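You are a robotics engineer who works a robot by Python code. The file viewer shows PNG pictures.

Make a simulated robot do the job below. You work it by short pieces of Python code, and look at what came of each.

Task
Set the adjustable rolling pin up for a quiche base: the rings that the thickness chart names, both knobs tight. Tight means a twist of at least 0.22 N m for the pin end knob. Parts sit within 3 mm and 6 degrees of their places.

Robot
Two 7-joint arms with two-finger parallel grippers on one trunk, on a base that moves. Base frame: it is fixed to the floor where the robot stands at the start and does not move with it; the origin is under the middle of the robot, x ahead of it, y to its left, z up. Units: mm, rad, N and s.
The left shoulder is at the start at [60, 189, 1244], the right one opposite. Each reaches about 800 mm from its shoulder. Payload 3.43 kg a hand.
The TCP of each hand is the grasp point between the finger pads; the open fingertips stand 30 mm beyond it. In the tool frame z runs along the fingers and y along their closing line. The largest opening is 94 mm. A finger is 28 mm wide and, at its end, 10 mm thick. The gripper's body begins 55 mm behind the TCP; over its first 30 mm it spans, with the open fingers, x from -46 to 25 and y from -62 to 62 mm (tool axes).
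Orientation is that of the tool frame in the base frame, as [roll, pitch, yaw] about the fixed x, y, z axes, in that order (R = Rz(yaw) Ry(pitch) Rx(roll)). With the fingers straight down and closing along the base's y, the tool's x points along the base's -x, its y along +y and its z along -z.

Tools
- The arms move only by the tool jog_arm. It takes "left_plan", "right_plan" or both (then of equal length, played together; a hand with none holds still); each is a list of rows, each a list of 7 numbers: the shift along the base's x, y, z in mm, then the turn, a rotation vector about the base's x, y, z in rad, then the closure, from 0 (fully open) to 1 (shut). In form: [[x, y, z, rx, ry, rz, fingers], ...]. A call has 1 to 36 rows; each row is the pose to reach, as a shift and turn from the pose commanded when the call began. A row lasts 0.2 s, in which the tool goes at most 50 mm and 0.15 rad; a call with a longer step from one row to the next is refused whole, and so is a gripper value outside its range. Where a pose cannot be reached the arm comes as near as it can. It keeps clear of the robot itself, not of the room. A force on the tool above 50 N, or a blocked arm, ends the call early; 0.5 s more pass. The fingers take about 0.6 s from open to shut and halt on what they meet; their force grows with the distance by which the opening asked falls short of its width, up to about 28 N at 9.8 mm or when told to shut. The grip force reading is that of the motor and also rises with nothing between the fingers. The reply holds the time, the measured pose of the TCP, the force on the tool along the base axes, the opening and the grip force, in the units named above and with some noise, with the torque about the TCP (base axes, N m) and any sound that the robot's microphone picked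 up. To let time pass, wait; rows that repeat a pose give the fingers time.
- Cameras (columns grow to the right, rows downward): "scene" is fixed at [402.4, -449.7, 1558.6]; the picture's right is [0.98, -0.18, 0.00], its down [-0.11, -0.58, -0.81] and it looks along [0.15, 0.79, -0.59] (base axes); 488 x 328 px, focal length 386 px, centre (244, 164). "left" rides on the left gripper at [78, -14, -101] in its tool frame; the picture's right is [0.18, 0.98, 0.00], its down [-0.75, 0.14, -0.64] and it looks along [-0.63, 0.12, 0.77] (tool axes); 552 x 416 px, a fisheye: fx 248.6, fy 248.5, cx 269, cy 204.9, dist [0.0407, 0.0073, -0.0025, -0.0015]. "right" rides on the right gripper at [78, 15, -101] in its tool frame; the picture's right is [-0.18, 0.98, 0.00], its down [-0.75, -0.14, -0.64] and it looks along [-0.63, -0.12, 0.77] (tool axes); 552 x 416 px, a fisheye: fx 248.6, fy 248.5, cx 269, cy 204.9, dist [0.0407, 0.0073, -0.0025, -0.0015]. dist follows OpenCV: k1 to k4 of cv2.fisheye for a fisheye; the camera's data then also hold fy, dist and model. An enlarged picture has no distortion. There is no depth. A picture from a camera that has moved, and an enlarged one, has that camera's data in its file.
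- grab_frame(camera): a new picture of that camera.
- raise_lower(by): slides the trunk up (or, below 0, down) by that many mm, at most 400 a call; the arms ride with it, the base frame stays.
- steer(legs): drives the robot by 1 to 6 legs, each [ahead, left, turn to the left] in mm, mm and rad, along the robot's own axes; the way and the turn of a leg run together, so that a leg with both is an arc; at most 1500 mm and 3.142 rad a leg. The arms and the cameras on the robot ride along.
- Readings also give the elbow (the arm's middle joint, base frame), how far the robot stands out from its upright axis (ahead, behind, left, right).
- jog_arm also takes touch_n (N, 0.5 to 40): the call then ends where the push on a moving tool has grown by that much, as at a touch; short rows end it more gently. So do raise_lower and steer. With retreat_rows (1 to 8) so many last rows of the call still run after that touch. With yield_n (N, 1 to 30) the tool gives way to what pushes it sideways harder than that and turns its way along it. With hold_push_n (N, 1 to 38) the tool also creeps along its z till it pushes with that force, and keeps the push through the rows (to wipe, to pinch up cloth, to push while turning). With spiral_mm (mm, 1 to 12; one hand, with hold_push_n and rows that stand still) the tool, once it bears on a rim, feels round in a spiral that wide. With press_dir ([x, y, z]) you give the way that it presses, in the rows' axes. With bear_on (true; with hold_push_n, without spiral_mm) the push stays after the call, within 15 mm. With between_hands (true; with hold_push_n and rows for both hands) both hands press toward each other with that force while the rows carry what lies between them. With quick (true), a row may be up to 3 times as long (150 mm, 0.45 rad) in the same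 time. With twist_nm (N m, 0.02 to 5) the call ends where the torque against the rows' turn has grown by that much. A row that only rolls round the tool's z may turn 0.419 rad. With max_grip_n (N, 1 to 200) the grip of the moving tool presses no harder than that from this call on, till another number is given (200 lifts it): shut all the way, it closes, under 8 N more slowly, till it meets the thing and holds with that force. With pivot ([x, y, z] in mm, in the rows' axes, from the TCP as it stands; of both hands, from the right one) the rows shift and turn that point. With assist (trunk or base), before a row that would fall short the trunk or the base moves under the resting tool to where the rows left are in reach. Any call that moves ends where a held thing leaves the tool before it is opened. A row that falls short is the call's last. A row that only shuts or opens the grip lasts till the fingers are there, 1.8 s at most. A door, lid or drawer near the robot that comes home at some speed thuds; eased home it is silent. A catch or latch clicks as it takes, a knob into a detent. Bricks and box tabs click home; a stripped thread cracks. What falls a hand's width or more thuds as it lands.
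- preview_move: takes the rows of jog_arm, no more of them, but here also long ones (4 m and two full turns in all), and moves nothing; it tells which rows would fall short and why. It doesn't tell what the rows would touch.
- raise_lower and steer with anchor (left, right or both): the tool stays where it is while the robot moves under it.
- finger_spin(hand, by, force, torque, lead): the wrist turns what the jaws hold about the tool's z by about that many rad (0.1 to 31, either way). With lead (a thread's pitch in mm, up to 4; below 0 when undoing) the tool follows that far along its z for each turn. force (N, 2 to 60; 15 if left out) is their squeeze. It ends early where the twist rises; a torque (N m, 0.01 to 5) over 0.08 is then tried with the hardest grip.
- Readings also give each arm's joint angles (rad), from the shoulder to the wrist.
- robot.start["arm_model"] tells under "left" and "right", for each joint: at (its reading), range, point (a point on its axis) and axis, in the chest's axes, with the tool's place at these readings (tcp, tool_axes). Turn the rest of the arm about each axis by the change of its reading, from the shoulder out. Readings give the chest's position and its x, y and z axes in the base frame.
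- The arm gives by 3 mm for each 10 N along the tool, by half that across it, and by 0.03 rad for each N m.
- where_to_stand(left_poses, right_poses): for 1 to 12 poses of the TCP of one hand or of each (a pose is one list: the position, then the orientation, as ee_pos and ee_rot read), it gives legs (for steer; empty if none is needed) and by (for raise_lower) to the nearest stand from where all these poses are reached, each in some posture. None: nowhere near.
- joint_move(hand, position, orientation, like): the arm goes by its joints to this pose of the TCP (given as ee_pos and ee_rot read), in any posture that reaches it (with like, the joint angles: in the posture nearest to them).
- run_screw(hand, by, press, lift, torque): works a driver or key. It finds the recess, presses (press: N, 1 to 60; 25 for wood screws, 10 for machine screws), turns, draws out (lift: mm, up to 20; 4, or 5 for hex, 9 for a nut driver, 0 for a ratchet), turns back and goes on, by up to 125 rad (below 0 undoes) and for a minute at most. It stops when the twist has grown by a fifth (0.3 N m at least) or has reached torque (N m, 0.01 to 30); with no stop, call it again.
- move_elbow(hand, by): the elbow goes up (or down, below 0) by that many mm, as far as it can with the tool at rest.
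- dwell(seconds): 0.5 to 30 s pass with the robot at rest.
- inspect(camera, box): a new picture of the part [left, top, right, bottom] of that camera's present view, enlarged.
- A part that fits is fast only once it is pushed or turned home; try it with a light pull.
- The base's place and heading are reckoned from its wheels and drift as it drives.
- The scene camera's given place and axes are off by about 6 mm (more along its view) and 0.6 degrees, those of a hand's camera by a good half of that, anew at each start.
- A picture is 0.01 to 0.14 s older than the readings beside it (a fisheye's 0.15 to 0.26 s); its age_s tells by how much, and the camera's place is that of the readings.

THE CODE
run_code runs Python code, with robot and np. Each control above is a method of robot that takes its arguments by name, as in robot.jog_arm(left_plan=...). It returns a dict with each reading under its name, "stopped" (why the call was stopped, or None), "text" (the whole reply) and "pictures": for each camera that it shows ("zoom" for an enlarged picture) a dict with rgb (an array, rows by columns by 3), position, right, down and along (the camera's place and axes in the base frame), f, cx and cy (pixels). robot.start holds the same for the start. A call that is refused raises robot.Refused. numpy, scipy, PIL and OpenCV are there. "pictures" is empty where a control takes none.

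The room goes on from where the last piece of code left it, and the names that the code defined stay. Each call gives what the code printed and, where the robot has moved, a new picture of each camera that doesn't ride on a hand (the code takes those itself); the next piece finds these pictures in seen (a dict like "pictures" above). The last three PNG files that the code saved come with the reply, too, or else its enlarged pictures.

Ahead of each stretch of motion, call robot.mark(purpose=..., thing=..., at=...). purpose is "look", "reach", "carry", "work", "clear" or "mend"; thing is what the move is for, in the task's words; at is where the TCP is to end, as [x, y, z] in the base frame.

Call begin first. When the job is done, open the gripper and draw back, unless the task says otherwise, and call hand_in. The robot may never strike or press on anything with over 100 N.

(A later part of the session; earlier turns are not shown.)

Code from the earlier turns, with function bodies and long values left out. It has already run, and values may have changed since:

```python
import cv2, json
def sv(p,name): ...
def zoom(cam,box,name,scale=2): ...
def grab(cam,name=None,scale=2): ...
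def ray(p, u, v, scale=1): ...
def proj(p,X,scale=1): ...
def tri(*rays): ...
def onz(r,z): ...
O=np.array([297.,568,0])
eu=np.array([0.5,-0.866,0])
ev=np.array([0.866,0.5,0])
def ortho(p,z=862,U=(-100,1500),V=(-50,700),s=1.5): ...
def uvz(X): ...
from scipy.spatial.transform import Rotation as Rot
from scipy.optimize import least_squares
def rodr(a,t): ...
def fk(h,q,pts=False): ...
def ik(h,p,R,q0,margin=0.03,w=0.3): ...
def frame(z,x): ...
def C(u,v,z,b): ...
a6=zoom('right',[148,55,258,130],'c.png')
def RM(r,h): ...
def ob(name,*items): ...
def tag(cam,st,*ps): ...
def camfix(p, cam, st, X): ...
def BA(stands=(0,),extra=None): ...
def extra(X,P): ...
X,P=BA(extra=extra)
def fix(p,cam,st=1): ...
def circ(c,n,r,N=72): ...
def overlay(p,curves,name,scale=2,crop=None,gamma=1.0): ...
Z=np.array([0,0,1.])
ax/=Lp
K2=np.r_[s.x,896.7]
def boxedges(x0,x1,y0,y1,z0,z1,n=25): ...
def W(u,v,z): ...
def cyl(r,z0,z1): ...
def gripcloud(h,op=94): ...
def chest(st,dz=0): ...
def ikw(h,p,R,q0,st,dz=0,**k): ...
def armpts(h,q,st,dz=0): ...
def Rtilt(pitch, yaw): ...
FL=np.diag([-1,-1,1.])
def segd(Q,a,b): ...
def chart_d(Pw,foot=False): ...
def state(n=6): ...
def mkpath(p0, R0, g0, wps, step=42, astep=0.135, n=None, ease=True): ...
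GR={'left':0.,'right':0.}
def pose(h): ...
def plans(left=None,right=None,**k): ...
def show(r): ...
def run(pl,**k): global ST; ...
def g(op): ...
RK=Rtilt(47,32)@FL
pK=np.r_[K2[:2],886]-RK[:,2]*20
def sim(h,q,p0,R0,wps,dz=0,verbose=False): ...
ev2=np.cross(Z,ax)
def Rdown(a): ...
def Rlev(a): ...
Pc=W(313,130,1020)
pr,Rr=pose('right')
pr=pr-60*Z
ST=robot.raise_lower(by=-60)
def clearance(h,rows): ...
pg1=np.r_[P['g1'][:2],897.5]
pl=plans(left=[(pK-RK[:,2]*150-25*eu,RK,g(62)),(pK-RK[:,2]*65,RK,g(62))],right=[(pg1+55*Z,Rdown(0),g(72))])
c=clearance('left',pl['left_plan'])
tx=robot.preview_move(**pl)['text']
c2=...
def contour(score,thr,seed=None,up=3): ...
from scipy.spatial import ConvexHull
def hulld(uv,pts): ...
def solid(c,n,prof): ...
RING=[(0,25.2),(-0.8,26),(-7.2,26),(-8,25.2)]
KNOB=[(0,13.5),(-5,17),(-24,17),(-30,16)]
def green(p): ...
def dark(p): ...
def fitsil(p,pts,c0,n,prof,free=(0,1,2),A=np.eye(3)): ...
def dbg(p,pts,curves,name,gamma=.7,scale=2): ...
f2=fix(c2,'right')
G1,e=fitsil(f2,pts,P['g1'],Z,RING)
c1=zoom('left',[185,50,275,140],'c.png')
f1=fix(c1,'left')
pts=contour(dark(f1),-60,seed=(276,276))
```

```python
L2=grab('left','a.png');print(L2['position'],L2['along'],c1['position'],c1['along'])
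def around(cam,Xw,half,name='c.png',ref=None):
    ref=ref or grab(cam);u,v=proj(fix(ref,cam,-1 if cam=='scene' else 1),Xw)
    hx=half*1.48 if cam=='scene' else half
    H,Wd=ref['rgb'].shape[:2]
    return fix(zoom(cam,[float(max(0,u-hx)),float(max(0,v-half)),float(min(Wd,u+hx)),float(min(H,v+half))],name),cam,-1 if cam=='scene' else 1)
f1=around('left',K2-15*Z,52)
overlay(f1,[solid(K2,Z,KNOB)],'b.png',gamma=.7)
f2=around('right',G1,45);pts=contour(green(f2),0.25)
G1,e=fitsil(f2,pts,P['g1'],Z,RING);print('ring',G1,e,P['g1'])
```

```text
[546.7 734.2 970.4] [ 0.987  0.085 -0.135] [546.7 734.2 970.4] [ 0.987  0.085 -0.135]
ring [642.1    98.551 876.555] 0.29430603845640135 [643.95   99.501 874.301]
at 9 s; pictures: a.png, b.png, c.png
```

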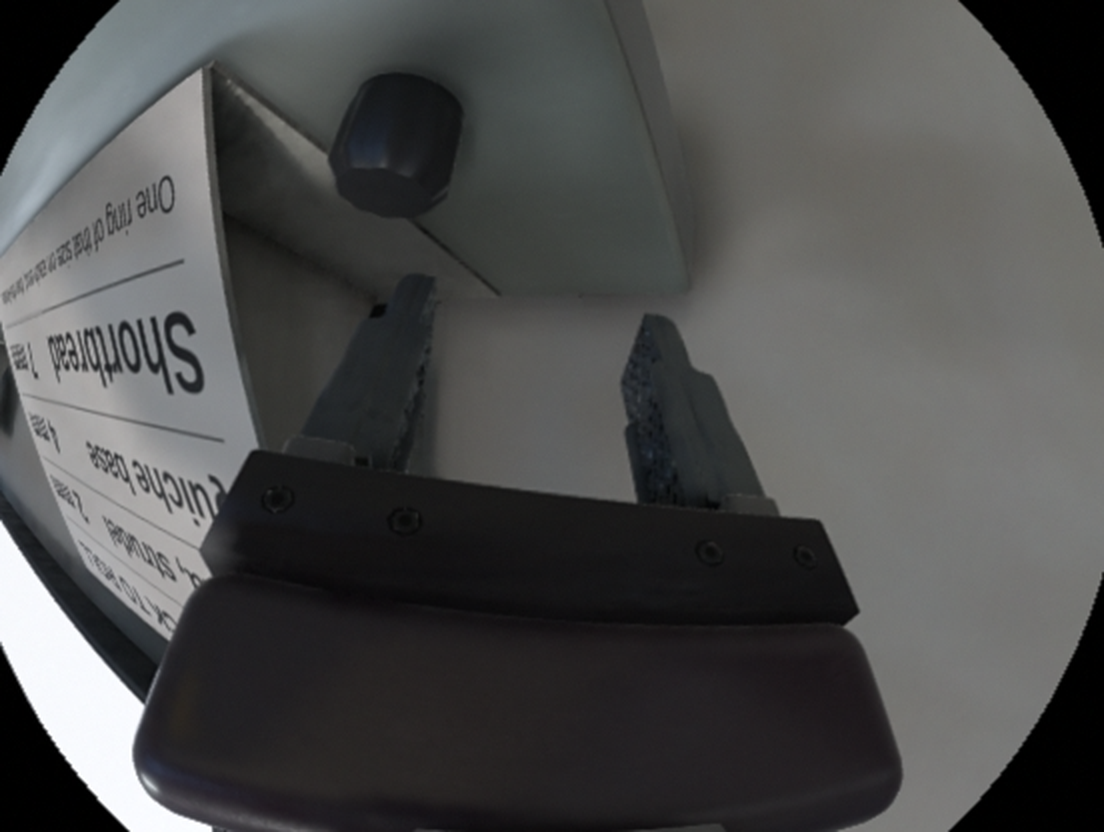

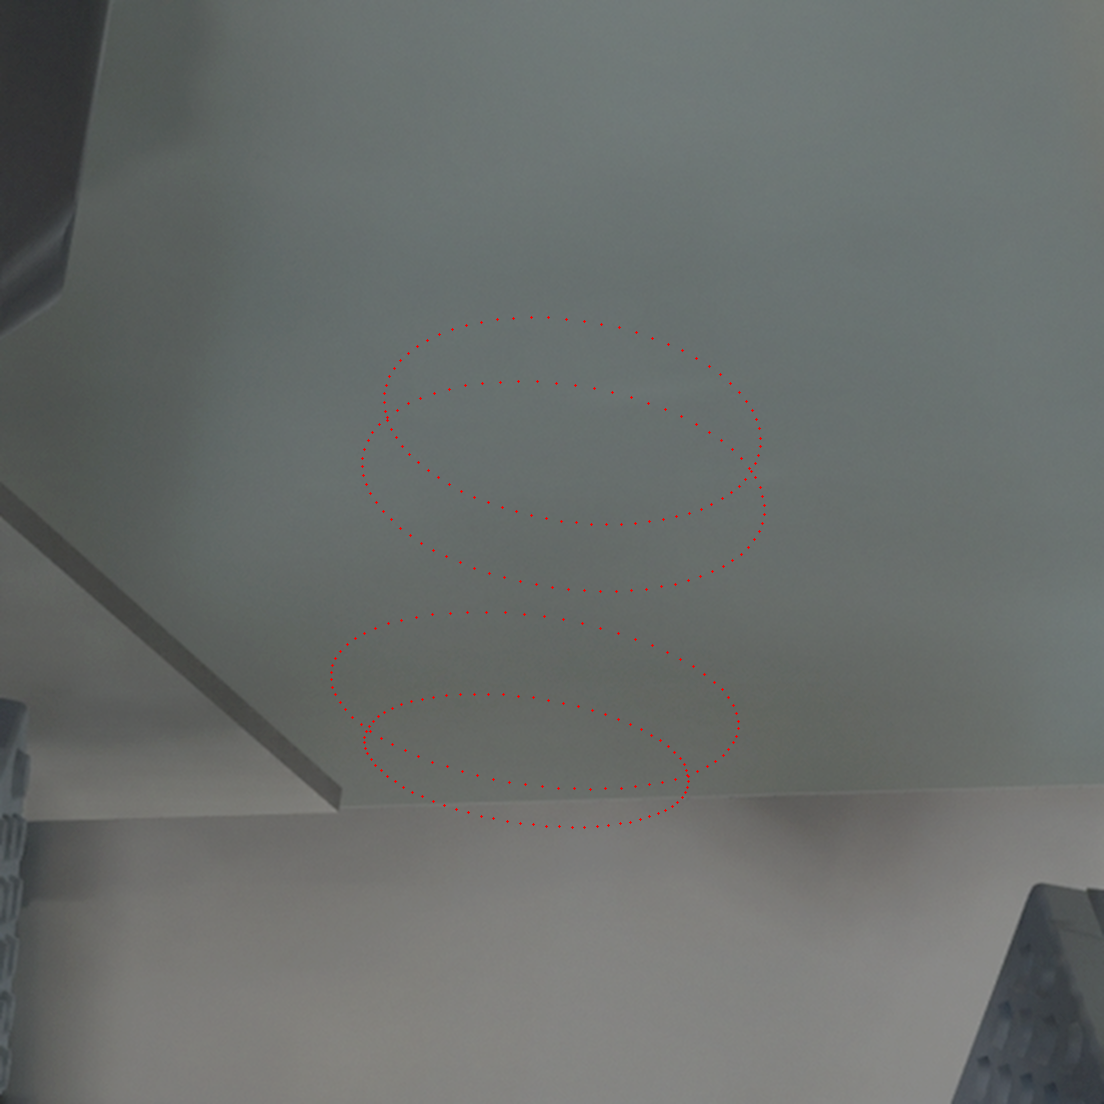

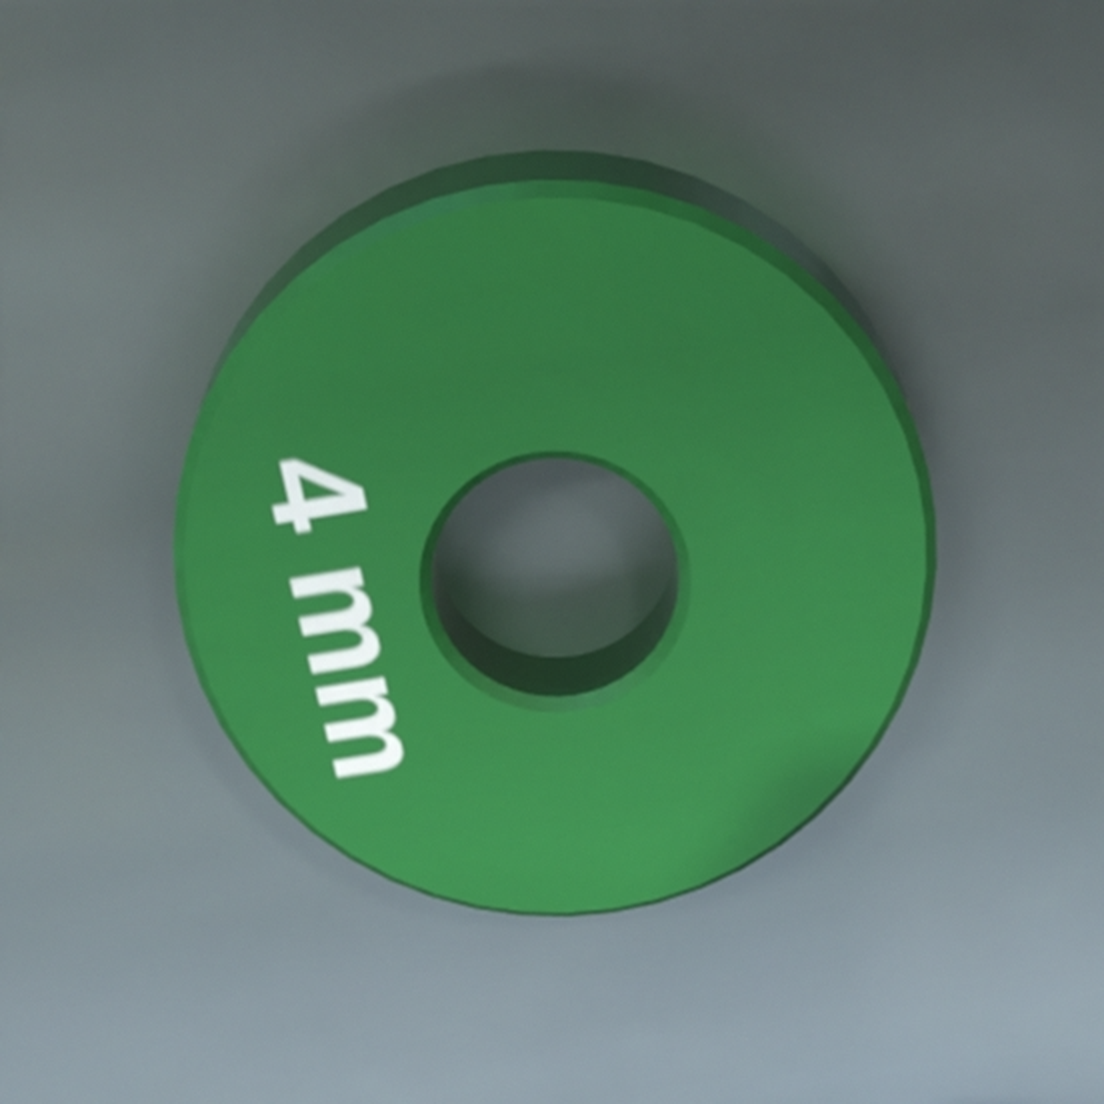

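```python
fL=fix(grab('left'),'left');print('change',np.abs(fL['rgb'].astype(int)-L2['rgb']).mean(),np.abs(cv2.blur(fL['rgb'],(5,5)).astype(int)-cv2.blur(L2['rgb'],(5,5))).max())
K2old=K2.copy();K2=onz(ray(fL,385,192,2),896.7);print(K2,uvz(K2))
f1=around('left',K2-15*Z,52)
pts=contour(dark(f1),-66,seed=(276,330))
Kn,e=fitsil(f1,pts,K2,Z,KNOB);print('knob',Kn,uvz(Kn),e,fitsil(f1,pts,K2,Z,KNOB,(0,1)))
dbg(f1,pts,[solid(Kn,Z,KNOB)],'b.png')
print('chart corner',uvz(onz(ray(fL,209,63,2),868)),'foot rear',uvz(onz(ray(fL,499,294,2),869)))
overlay(fL,[W(113,338,870)+np.linspace(0,1,40)[:,None]*(W(113,493,1128)-W(113,338,870)),solid(Kn,Z,KNOB)],'a.png',gamma=.7)
for pitch in (45,52,60):
    for yaw in (30,45,60,75):
        R=Rtilt(pitch,yaw)@FL
        p=np.r_[Kn[:2],887]-R[:,2]*20
        q,e=ikw('left',p,R,np.array(ST['left_joint angles']),ST,0)
        G=gripcloud('left',62)@R.T+p
        print(pitch,yaw,'err %.1f chart %.0f foot %.0f low %.0f camlow %.0f'%(e,chart_d(G).min(),chart_d(G,True).min(),G[:,2].min(),G[-48:,2].min()),q.round(2))
```

```text
change 1.6292139887588257 6
[674.82  694.288 896.7  ] [ 79.545 390.336 896.7  ]
knob [665.625 697.155 902.806] [ 72.465 383.806 902.806] 2.001574055385575 (array([671.528, 695.995, 896.7  ]), 9.811771846035068)
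chart corner [119.688 339.346 868.   ] foot rear [122.643 533.199 869.   ]
45 30 err 0.0 chart 2 foot 7 low 870 camlow 895 [ 0.44  1.13  0.59  0.88  1.54  0.62 -2.33]
45 45 err 0.0 chart 6 foot 12 low 870 camlow 895 [ 0.48  1.33  0.33  0.82  1.2   0.81 -2.2 ]
45 60 err 13.3 chart 6 foot 18 low 870 camlow 895 [ 0.48  1.64 -0.21  0.98  1.02  0.93 -2.22]
45 75 err 43.9 chart 14 foot 25 low 870 camlow 895 [ 0.46  1.62 -0.21  0.99  0.91  0.93 -2.33]
52 30 err 0.0 chart 0 foot 8 low 871 camlow 913 [ 0.41  1.15  0.47  0.95  1.35  0.53 -2.12]
52 45 err 0.0 chart 6 foot 13 low 871 camlow 913 [ 0.44  1.31  0.29  0.86  1.05  0.73 -2.05]
52 60 err 4.2 chart 6 foot 18 low 871 camlow 913 [ 0.45  1.64 -0.21  0.92  0.86  0.93 -2.07]
52 75 err 32.1 chart 13 foot 24 low 871 camlow 913 [ 0.43  1.62 -0.21  0.94  0.79  0.93 -2.22]
60 30 err 0.0 chart 0 foot 9 low 871 camlow 933 [ 0.36  1.21  0.29  1.03  1.02  0.47 -1.78]
60 45 err 0.0 chart 5 foot 13 low 871 camlow 933 [ 0.39  1.31  0.22  0.88  0.82  0.68 -1.82]
60 60 err 0.0 chart 7 foot 17 low 871 camlow 933 [ 0.41  1.48  0.1   0.68  0.67  0.93 -1.88]
60 75 err 21.3 chart 13 foot 22 low 871 camlow 933 [ 0.4   1.61 -0.21  0.89  0.64  0.93 -2.09]
at 9 s; pictures: c.png, b.png, a.png
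```

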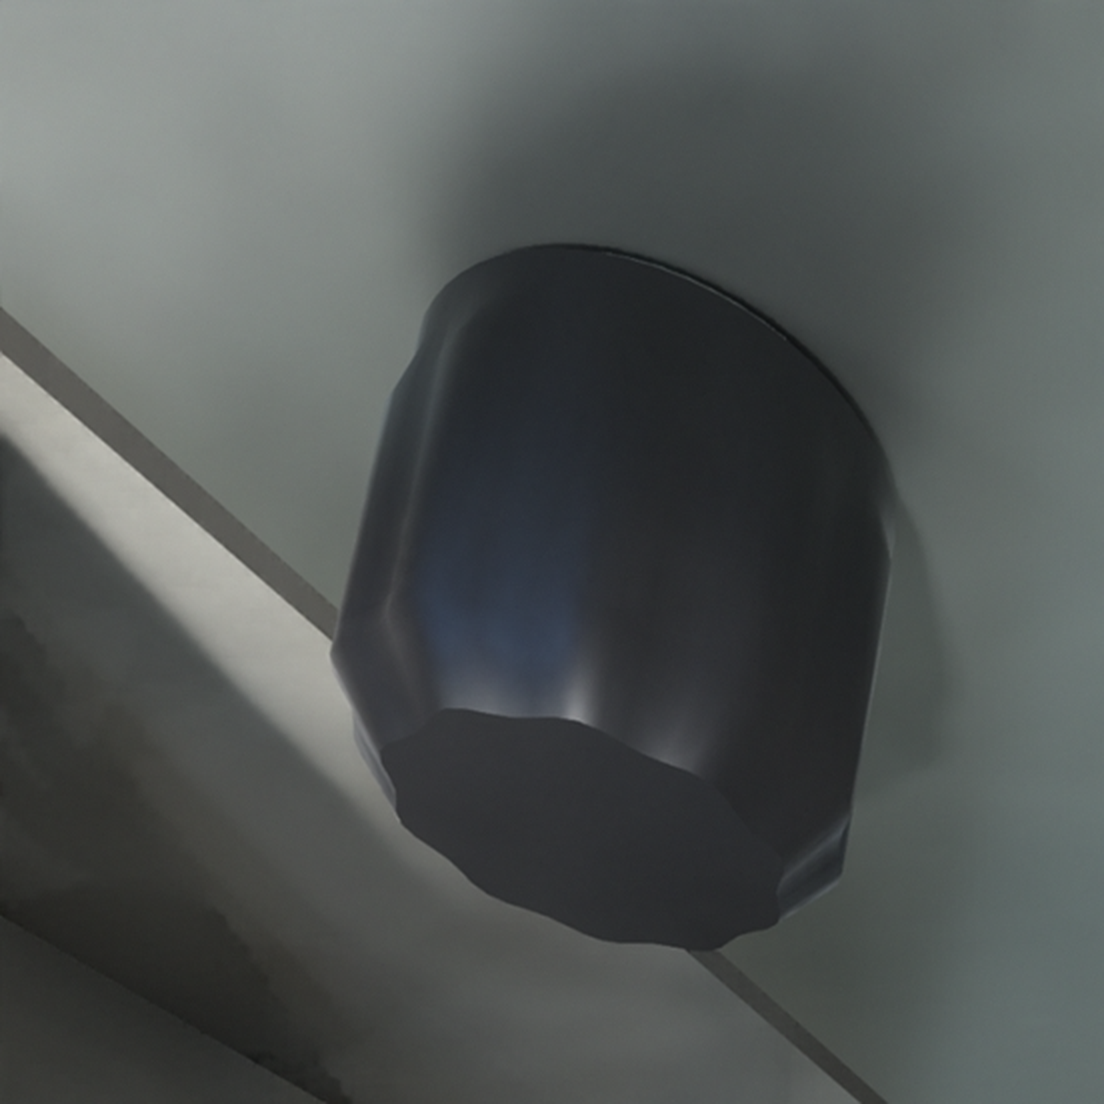

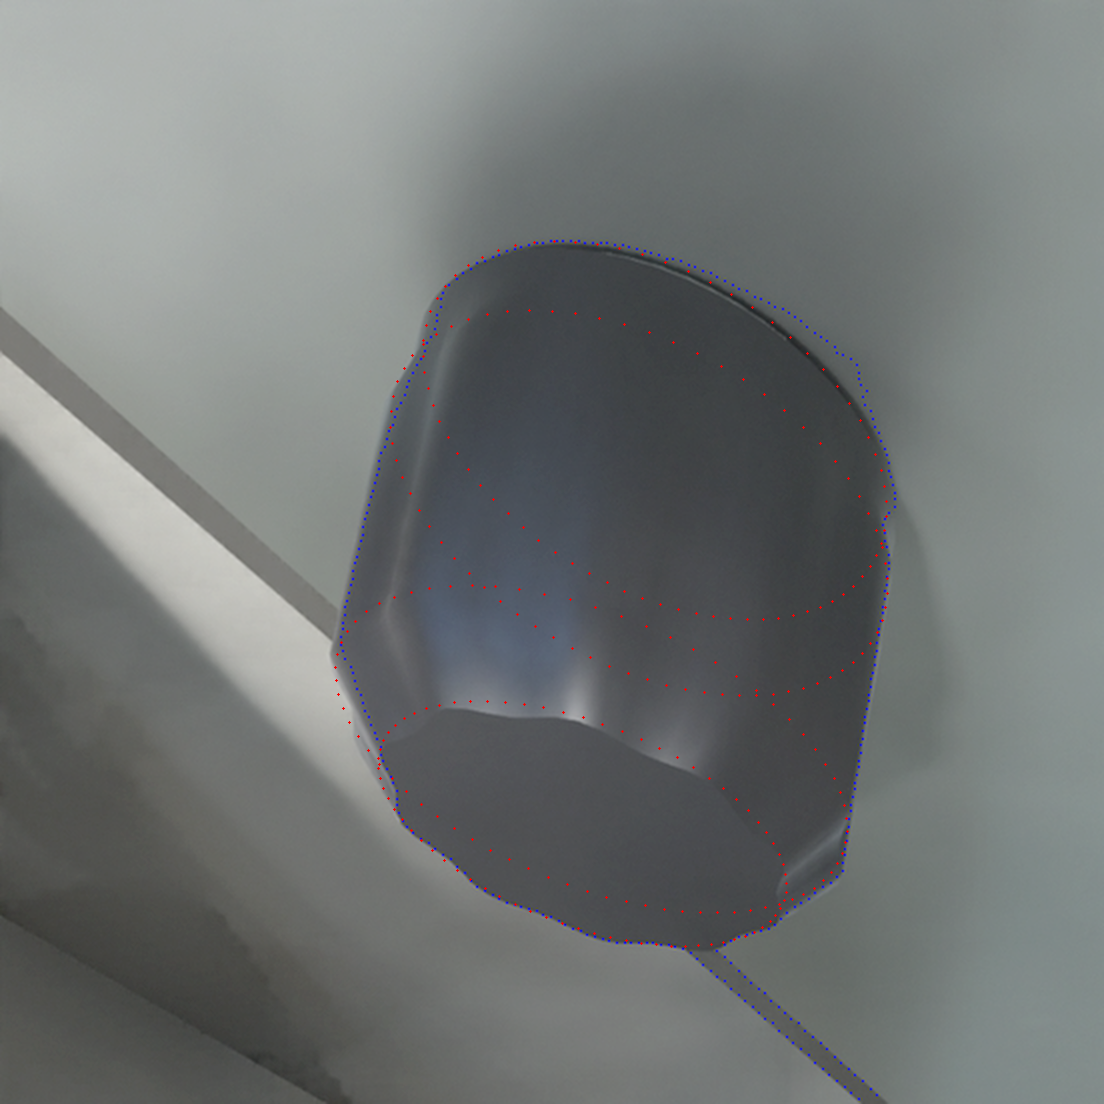

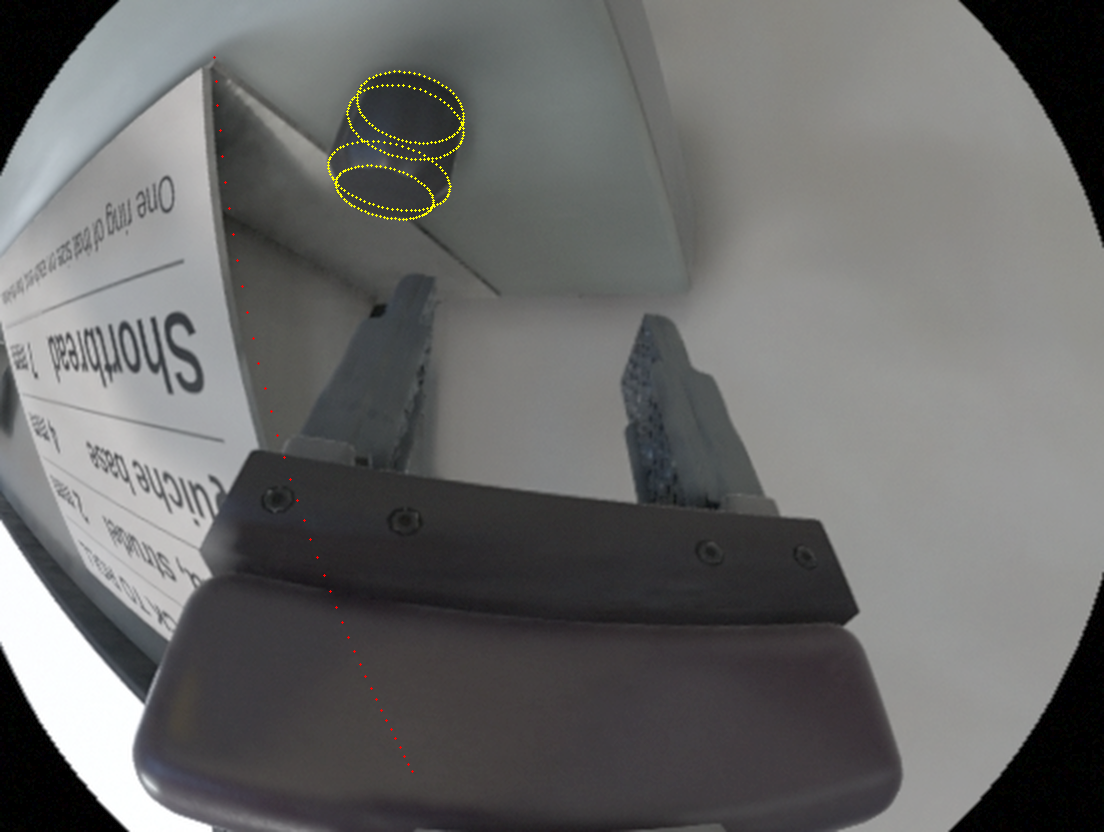

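```python
def gripcloud(h,op=94):
    cy=-14 if h=='left' else 15
    return np.concatenate([boxedges(-25,25,-56,56,-108,-55,20),boxedges(-52,-25,-30,30,-115,-70,10),boxedges(-14,14,op/2,op/2+10,0,30,10),boxedges(-14,14,-op/2-10,-op/2,0,30,10),
       boxedges(-14,14,op/2,op/2+15,-65,0,20),boxedges(-14,14,-op/2-15,-op/2,-65,0,20),cyl(42,-245,-108),boxedges(60,98,cy-18,cy+18,-128,-90,4)])
K2=W(73.5,385,902)
for pitch in (45,52):
    for yaw in (32,42,50,55):
        R=Rtilt(pitch,yaw)@FL
        p=np.r_[K2[:2],892]-R[:,2]*21
        q,e=ikw('left',p,R,np.array(ST['left_joint angles']),ST,0)
        G=gripcloud('left',48)@R.T+p
        print(pitch,yaw,'err %.1f chart %.0f foot %.0f low %.0f camlow %.0f'%(e,chart_d(G).min(),chart_d(G,True).min(),G[:,2].min(),G[-48:,2].min()),q.round(2),gripcloud('left',48)[chart_d(G).argmin()])
RK=Rtilt(48,50)@FL;pK=np.r_[K2[:2],892]-RK[:,2]*21
pl=plans(left=[(pK-RK[:,2]*52,RK,g(48)),(pK,RK,g(48))],step=25)
clearance('left',pl['left_plan']);print(robot.preview_move(**pl)['text'])
```

```text
45 32 err 0.0 chart 9 foot 15 low 876 camlow 901 [ 0.45  1.14  0.55  0.9   1.49  0.64 -2.31] [-14. -39.   0.]
45 42 err 0.0 chart 10 foot 18 low 876 camlow 901 [ 0.47  1.27  0.38  0.86  1.26  0.76 -2.22] [-14. -34.  20.]
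45 50 err 0.0 chart 10 foot 21 low 876 camlow 901 [ 0.48  1.39  0.26  0.77  1.1   0.89 -2.16] [-14.    -34.     23.333]
45 55 err 2.6 chart 10 foot 23 low 876 camlow 901 [ 0.49  1.63 -0.21  1.    1.05  0.93 -2.19] [-14. -34.  30.]
52 32 err 0.0 chart 7 foot 16 low 876 camlow 919 [ 0.41  1.15  0.44  0.96  1.3   0.55 -2.1 ] [-14. -39.   0.]
52 42 err 0.0 chart 10 foot 19 low 876 camlow 919 [ 0.43  1.26  0.32  0.9   1.1   0.69 -2.06] [-14.    -34.     16.667]
52 50 err 0.0 chart 10 foot 21 low 876 camlow 919 [ 0.45  1.36  0.23  0.81  0.96  0.81 -2.03] [-14.    -34.     23.333]
52 55 err 0.0 chart 10 foot 23 low 876 camlow 919 [ 0.45  1.43  0.18  0.74  0.89  0.9  -2.02] [-14.    -34.     26.667]
left chart,low [(34, 917), (34, 916), (37, 914), (29, 907), (12, 886), (9, 875)]
every row is in reach
at 9 s; pictures: scene
```

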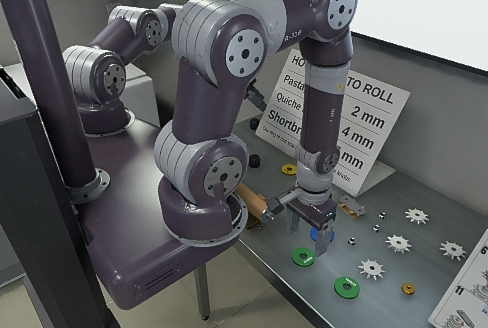

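```python
RK=Rtilt(48,44)@FL;pK=np.r_[K2[:2],892]-RK[:,2]*21
pg1=np.array([642.3,98.6,899.3])
robot.mark(purpose='reach',thing='far pin end knob (left hand), first 4 mm ring (right hand)',at=pK.round(1).tolist())
pl=plans(left=[(pK-RK[:,2]*50,RK,g(48))],right=[(pg1,Rdown(0),g(68))],step=25)
c=clearance('left',pl['left_plan'])
run(pl)
f1b=around('left',K2-15*Z,56,'a.png')
overlay(f1b,[solid(K2,Z,KNOB)],'a.png',gamma=.7)
f2=around('right',G1,62,'b.png');pts=contour(green(f2),0.25)
G1b,e=fitsil(f2,pts,G1,Z,RING);p,R=pose('right');print('ring',G1b,e,'in tool',R.T@(G1b-p))
fs=around('scene',G1,27)
```

```text
left chart,low [(34, 916), (27, 915), (28, 913), (32, 913)]
stopped: None t 10.7 []
  left [620.0, 708.5, 944.4] uvz [ 39.8 350.  944.4] rot [-3.139, 0.737, 2.898] F [-0.7, -0.3, -1.0] T [-0.03, -0.02, 0.01] open 46.6 grip 0.0 q [0.524, 1.112, 0.408, 0.99, 1.157, 0.785, -2.211]
  right [642.9, 97.6, 898.9] uvz [580.3  64.3 898.9] rot [3.141, -0.001, -2.65] F [-0.4, -1.0, 5.8] T [0.09, 0.01, -0.01] open 66.5 grip 0.0 q [0.058, 0.386, 1.098, 1.714, -0.014, -0.056, -0.017]
ring [642.374  98.319 876.182] 0.33005905748701414 in tool [ 0.101  0.869 22.719]
at 11 s; pictures: scene, a.png, b.png, c.png
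```

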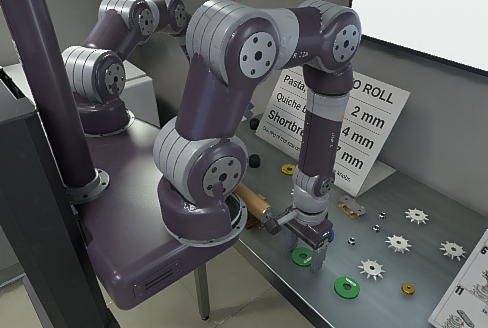

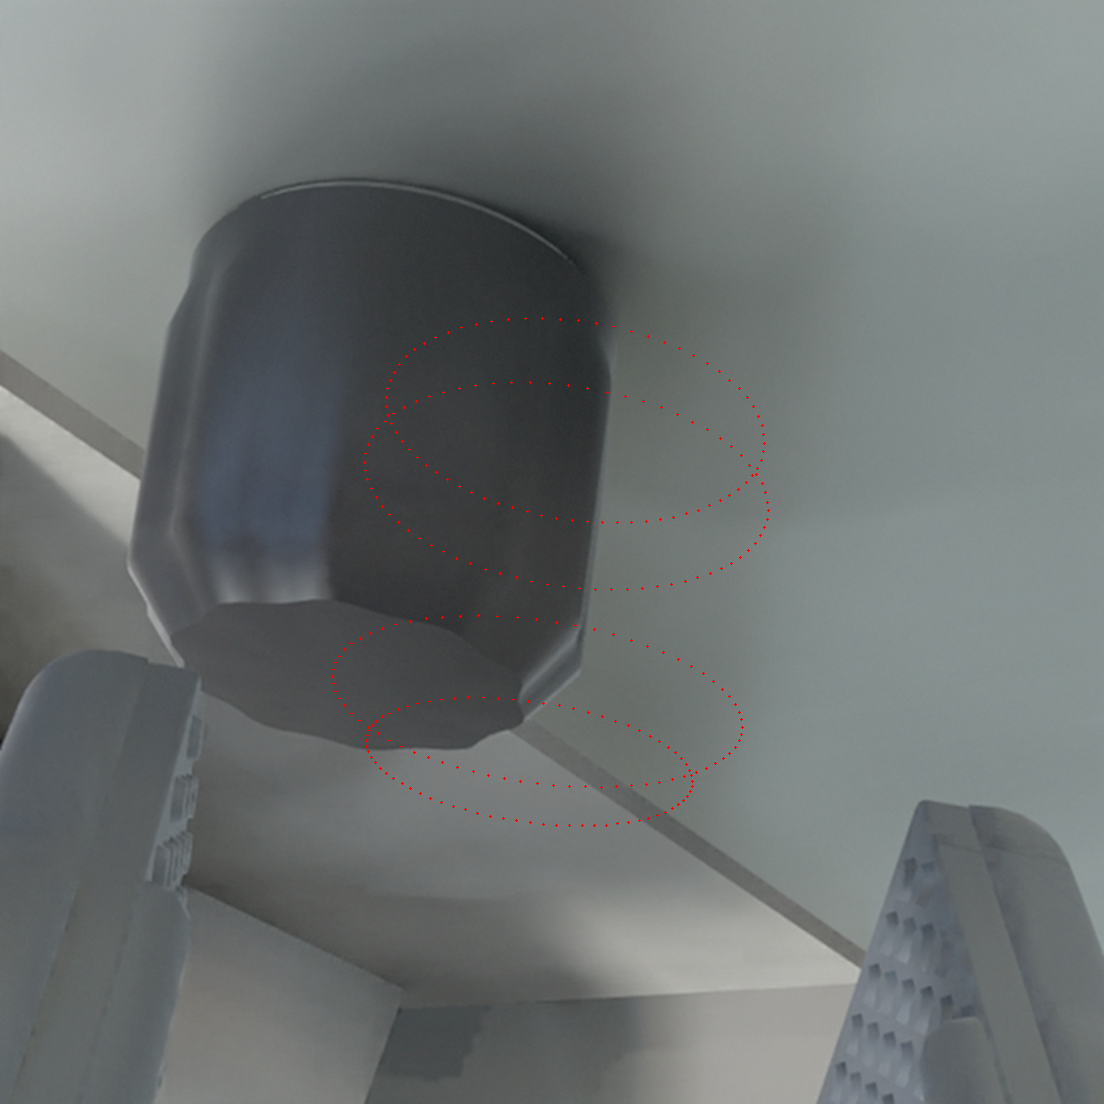

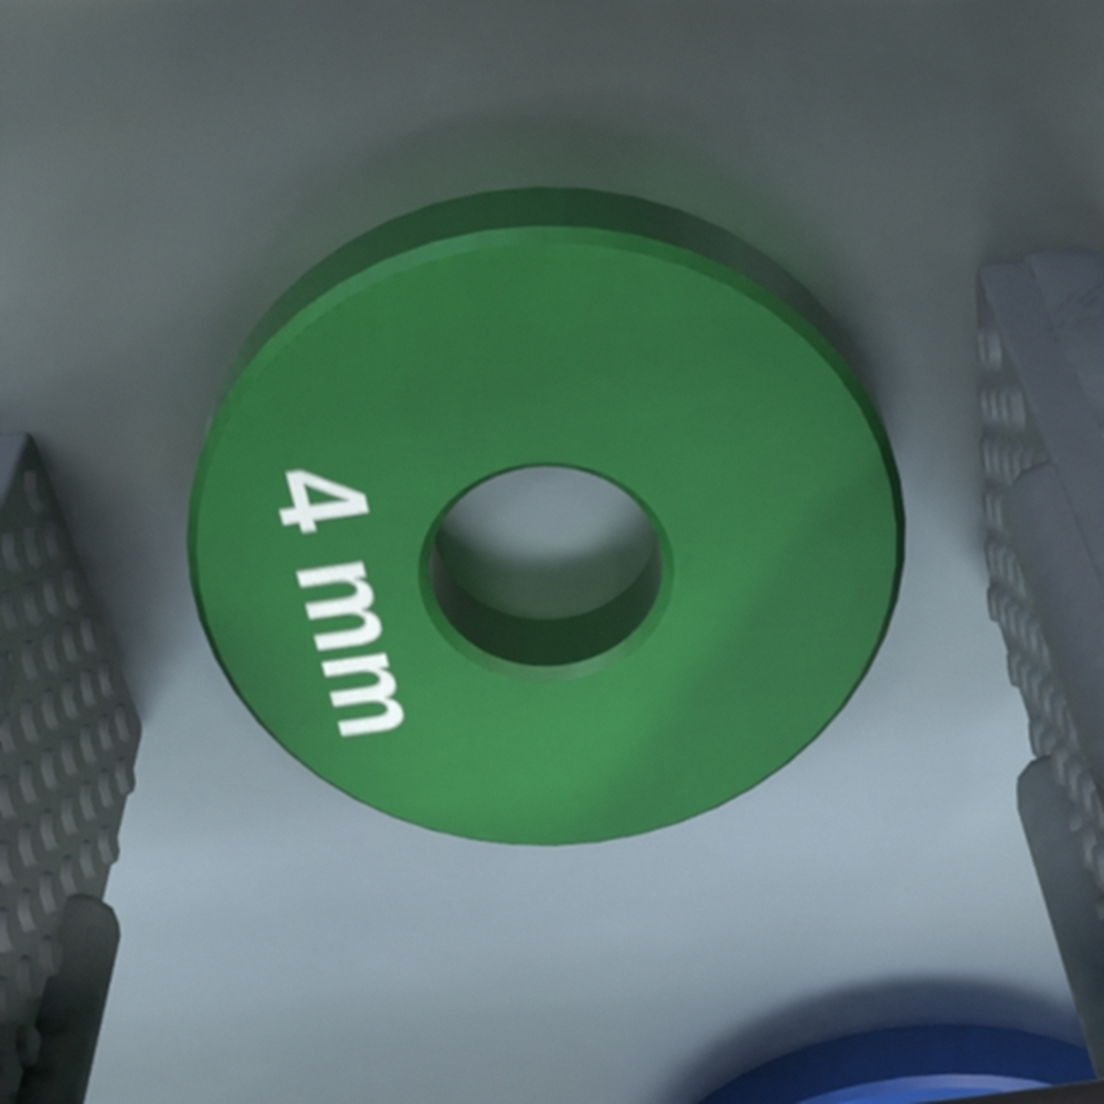

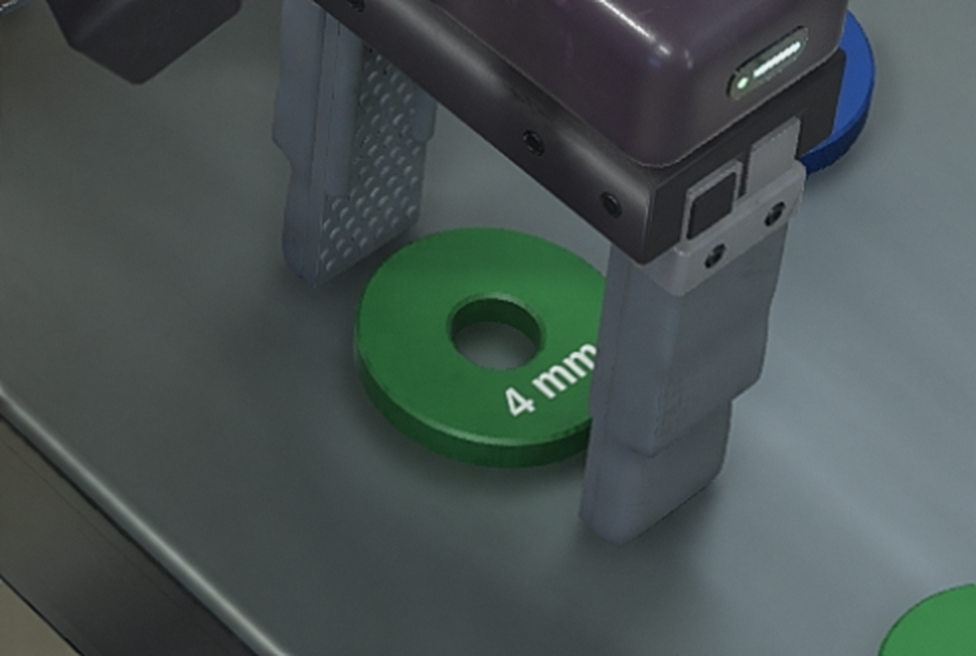

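```python
K2=onz(ray(f1b,350,675,2),901)
f1c=around('left',K2-15*Z,56,'c.png')
pts=np.array([(191,272),(215,222),(262,195),(350,179),(450,193),(530,229),(575,264),(610,380),(598,520),(581,668),(470,747),(370,747),(275,729),(129,562),(150,430),(170,322)])/2-.25
Kn,e=fitsil(f1b,pts,K2,Z,KNOB);print('knob',Kn,uvz(Kn),e);Kf,e=fitsil(f1b,pts,K2,Z,KNOB,(0,1));print(uvz(Kf),e)
overlay(f1c,[solid(Kn,Z,KNOB)],'b.png',gamma=.7)
fL2=fix(grab('left'),'left')
overlay(fL2,[W(113,338,872)+np.linspace(0,1,40)[:,None]*(W(113,493,1130)-W(113,338,872)),solid(Kn,Z,KNOB)],'a.png',gamma=.7)
fe=around('left',W(113,345,885),50,'c.png')
```

```text
knob [649.381 685.188 903.432] [ 74.706 363.756 903.432] 0.437653630831619
[ 77.246 366.204 901.   ] 2.0819951967865364
at 11 s; pictures: b.png, a.png, c.png
```

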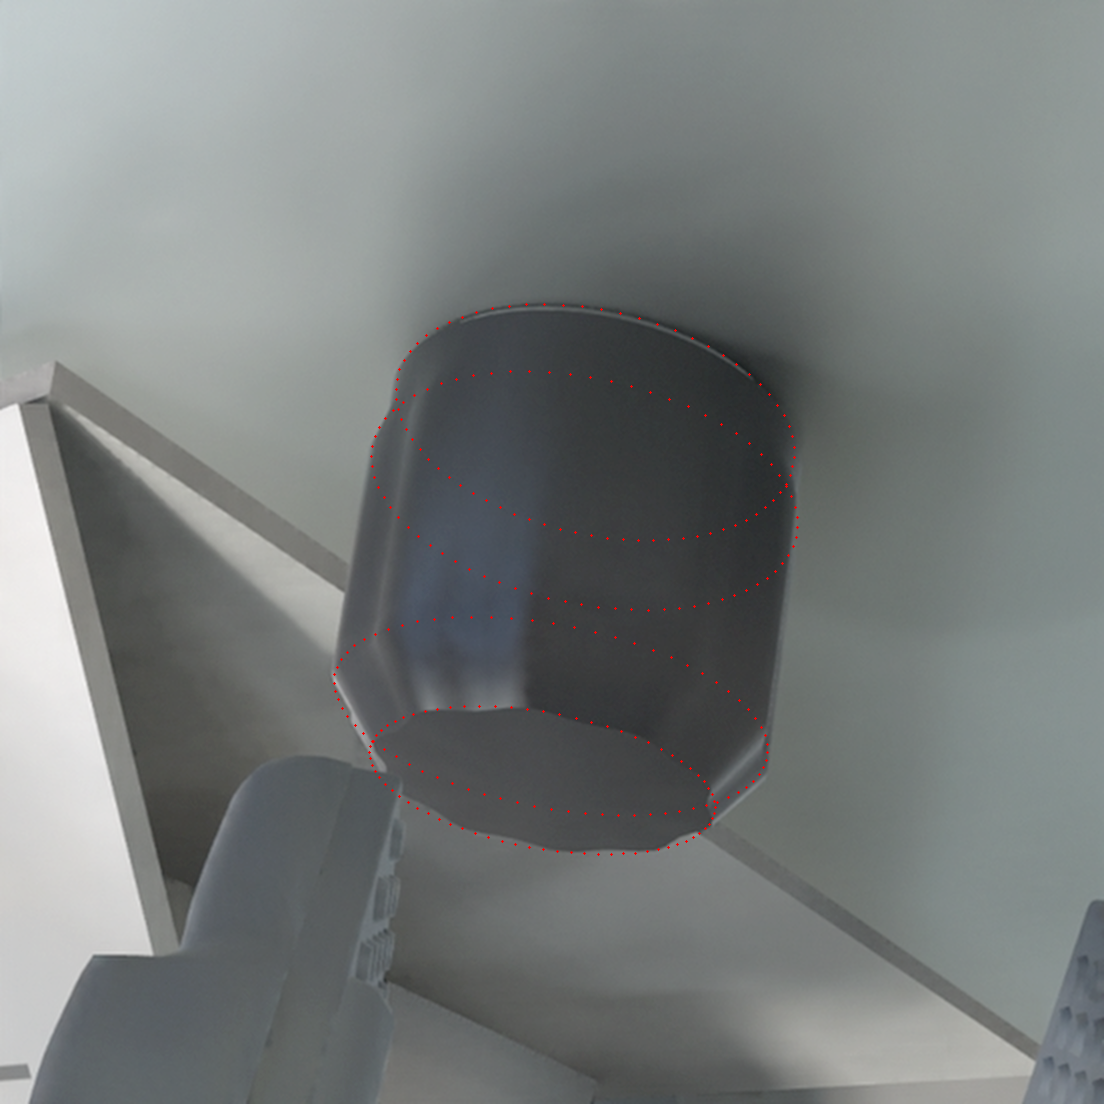

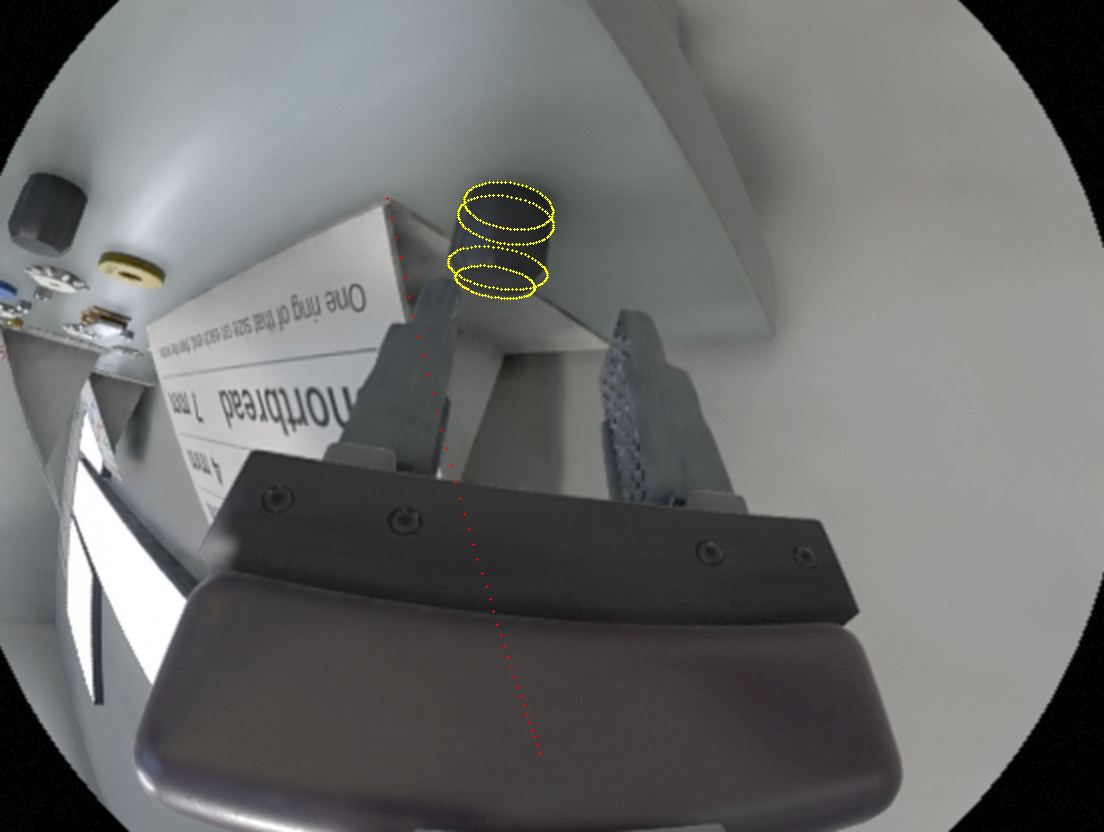

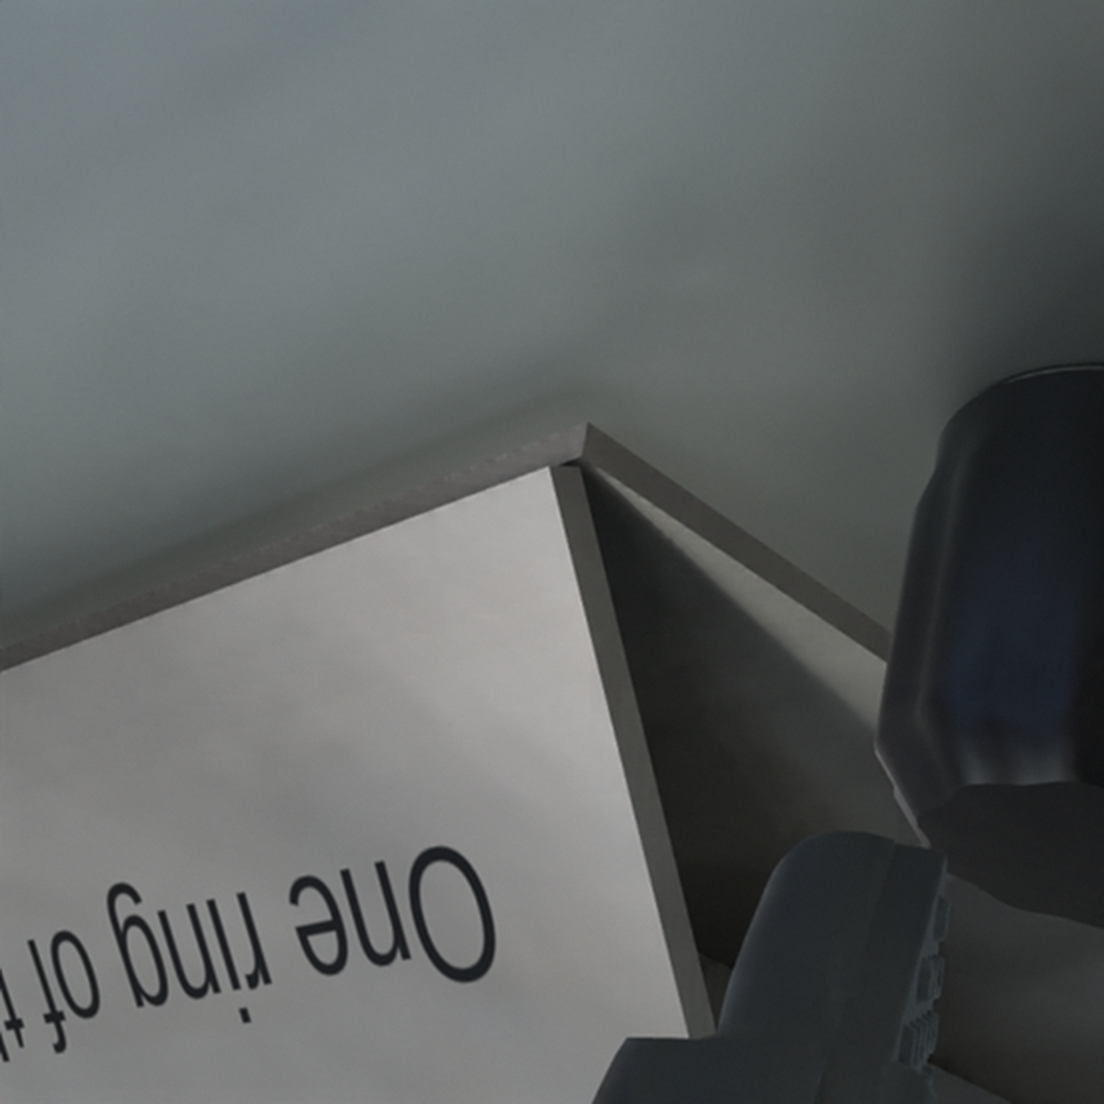

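```python
K2=W(75.3,364.4,903)
print('chart corner',uvz(onz(ray(fe,588,422,2),873)))
pK=np.r_[K2[:2],892.5]-RK[:,2]*22
robot.mark(purpose='reach',thing='far pin end knob',at=pK.round(1).tolist())
pl=plans(left=[(pK-RK[:,2]*36,RK,GR['left']),(pK,RK,GR['left'])],step=12)
c=clearance('left',pl['left_plan'])
if c[:,0].min()>=6:
    run(pl,touch_n=4)
    fL3=fix(grab('left'),'left');overlay(fL3,[solid(K2,Z,KNOB)],'a.png',gamma=.7)
    f=around('left',K2-15*Z,62,'b.png');overlay(f,[solid(K2,Z,KNOB)],'b.png',gamma=.7)
```

```text
chart corner [109.969 337.709 873.   ]
left chart,low [(33, 910), (32, 904), (27, 898), (19, 890), (6, 881), (2, 877)]
at 11 s; pictures: none, as the robot has not moved
```

```python
def chart_d(Pw,foot=False):
    d=Pw-O;u=d@eu;Q=np.stack([d@ev,d[:,2]],1)
    df=segd(Q,(338,875),(530,875)) if foot else np.maximum(segd(Q,(338,875),(493,1132))-2,0)
    return np.hypot(df,np.maximum(np.maximum(110.5-u,u-532),0))
for pitch in (48,56,64,72,80):
    for yaw in (55,65,75,85):
        R=Rtilt(pitch,yaw)@FL
        p=np.r_[K2[:2],889]-R[:,2]*25
        q,e=ikw('left',p,R,np.array(ST['left_joint angles']),ST,0)
        G=gripcloud('left',46.6)@R.T+p
        print(pitch,yaw,'err %.1f chart %.0f foot %.0f low %.0f camlow %.0f'%(e,chart_d(G).min(),chart_d(G,True).min(),G[:,2].min(),G[-48:,2].min()),q.round(2),gripcloud('left',46.6)[chart_d(G).argmin()].round(), robot.preview_move(**plans(left=[(p-40*R[:,2],R,GR['left']),(p,R,GR['left'])]))['text'][:60])
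```

```text
48 55 err 0.0 chart 5 foot 17 low 876 camlow 909 [ 0.49  1.34  0.29  0.81  1.01  0.9  -2.19] [-14. -33.  30.] every row is in reach
48 65 err 13.2 chart 11 foot 20 low 876 camlow 909 [ 0.48  1.58 -0.21  1.07  0.94  0.93 -2.27] [-14. -31.  30.] left hand would fall short: row 3, 4, 5 (row 3: joint 6 at i
48 75 err 32.5 chart 16 foot 24 low 876 camlow 909 [ 0.47  1.57 -0.21  1.07  0.87  0.93 -2.34] [-14. -27.  30.] left hand would fall short: row 3, 4, 5, 6 (row 3: joint 6 a
48 85 err 50.8 chart 20 foot 27 low 876 camlow 909 [ 0.45  1.56 -0.21  1.07  0.8   0.93 -2.42] [-14. -23.  30.] left hand would fall short: row 3, 4, 5, 6, 7, 8 (row 3: joi
56 55 err 0.0 chart 4 foot 16 low 877 camlow 930 [ 0.44  1.29  0.28  0.86  0.86  0.81 -2.04] [-14. -33.  30.] every row is in reach
56 65 err 2.0 chart 10 foot 19 low 877 camlow 930 [ 0.45  1.58 -0.21  1.    0.77  0.93 -2.09] [-14. -32.  30.] every row is in reach
56 75 err 19.1 chart 15 foot 22 low 877 camlow 930 [ 0.43  1.57 -0.21  1.01  0.72  0.93 -2.2 ] [-14. -28.  30.] left hand would fall short: row 4, 5, 6, 7 (row 4: joint 6 a
56 85 err 35.3 chart 19 foot 26 low 877 camlow 930 [ 0.42  1.56 -0.21  1.02  0.67  0.93 -2.31] [-14. -23.  30.] left hand would fall short: row 4, 5, 6, 7, 8 (row 4: joint 
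64 55 err 0.0 chart 4 foot 16 low 878 camlow 949 [ 0.39  1.27  0.25  0.87  0.67  0.76 -1.85] [-14. -33.  30.] every row is in reach
64 65 err 0.0 chart 9 foot 17 low 878 camlow 949 [ 0.4   1.36  0.19  0.76  0.59  0.9  -1.92] [-14. -33.  30.] every row is in reach
64 75 err 8.7 chart 14 foot 20 low 878 camlow 949 [ 0.39  1.56 -0.21  0.96  0.56  0.93 -2.05] [-14. -29.  30.] left hand would fall short: row 5, 6, 7 (row 5: joint 6 at i
64 85 err 21.9 chart 19 foot 24 low 878 camlow 949 [ 0.38  1.55 -0.21  0.98  0.53  0.93 -2.18] [-14. -23.  30.] left hand would fall short: row 5, 6, 7, 8 (row 5: joint 6 a
72 55 err 0.0 chart 4 foot 14 low 880 camlow 968 [ 0.34  1.27  0.23  0.86  0.45  0.75 -1.62] [-14. -33.  30.] every row is in reach
72 65 err 0.0 chart 8 foot 16 low 880 camlow 968 [ 0.34  1.34  0.19  0.77  0.42  0.86 -1.75] [-14. -33.  30.] every row is in reach
72 75 err 1.4 chart 14 foot 18 low 880 camlow 968 [ 0.34  1.56 -0.21  0.92  0.39  0.93 -1.89] [-14. -30.  30.] every row is in reach
72 85 err 11.1 chart 18 foot 22 low 880 camlow 968 [ 0.33  1.55 -0.21  0.94  0.38  0.93 -2.04] [-14. -24.  30.] left hand would fall short: row 6, 7, 8, 9 (row 6: joint 6 a
80 55 err 0.0 chart 4 foot 12 low 882 camlow 985 [ 0.28  1.29  0.21  0.8   0.23  0.79 -1.4 ] [-14. -33.  30.] every row is in reach
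80 65 err 0.0 chart 8 foot 14 low 882 camlow 985 [ 0.28  1.33  0.19  0.75  0.23  0.86 -1.56] [-14. -33.  30.] every row is in reach
80 75 err 0.0 chart 10 foot 17 low 882 camlow 985 [ 0.28  1.38  0.15  0.69  0.22  0.93 -1.72] [-52.  30. -70.] every row is in reach
80 85 err 2.8 chart 8 foot 21 low 882 camlow 985 [ 0.28  1.55 -0.21  0.91  0.21  0.93 -1.89] [-52.  30. -70.] every row is in reach
at 11 s; pictures: scene
```

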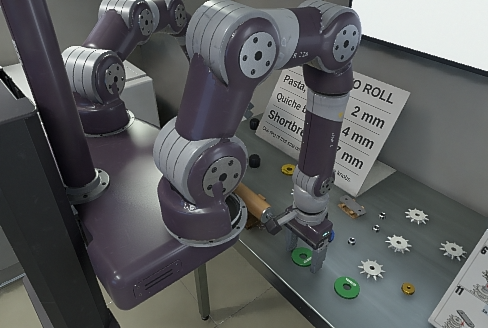

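```python
RK=Rtilt(74,72)@FL;pK=np.r_[K2[:2],888]-RK[:,2]*25
robot.mark(purpose='reach',thing='far pin end knob (left hand), first 4 mm ring (right hand)',at=pK.round(1).tolist())
pl=plans(left=[(pK-RK[:,2]*31,RK,GR['left'])],step=25)
c=clearance('left',pl['left_plan']);n=len(pl['left_plan'])
pl['right_plan']=[[-0.4,0.7,1.9,0,0,0,GR['right'] if i<1 else 1.0] for i in range(n)]
run(pl)
f=around('left',K2-15*Z,62,'a.png');overlay(f,[solid(K2,Z,KNOB)],'a.png',gamma=.7)
f2=around('right',G1,62,'b.png');pts=contour(green(f2),0.25)
G1b,e=fitsil(f2,pts,G1,Z,RING);p,R=pose('right');print('ring',G1b,e,'in tool',R.T@(G1b-p))
```

```text
left chart,low [(30, 911), (28, 910), (28, 909), (27, 908), (26, 908), (26, 909)]
stopped: None t 12.9 []
  left [638.8, 695.3, 944.0] uvz [ 60.7 359.6 944. ] rot [3.14, 0.278, 2.411] F [0.5, -0.2, -1.2] T [-0.01, 0.02, 0.03] open 46.6 grip 0.0 q [0.342, 1.285, 0.145, 0.817, 0.353, 0.927, -1.81]
  right [641.5, 97.6, 899.9] uvz [579.6  63.1 899.9] rot [-3.14, -0.004, -2.647] F [0.7, -0.6, 0.4] T [0.01, -0.01, -0.02] open 50.9 grip 28.2 q [0.052, 0.384, 1.094, 1.721, 0.021, -0.054, -0.047]
ring [642.203  98.307 876.512] 0.4741844859769557 in tool [-1.048  0.326 23.384]
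at 13 s; pictures: scene, a.png, b.png
```

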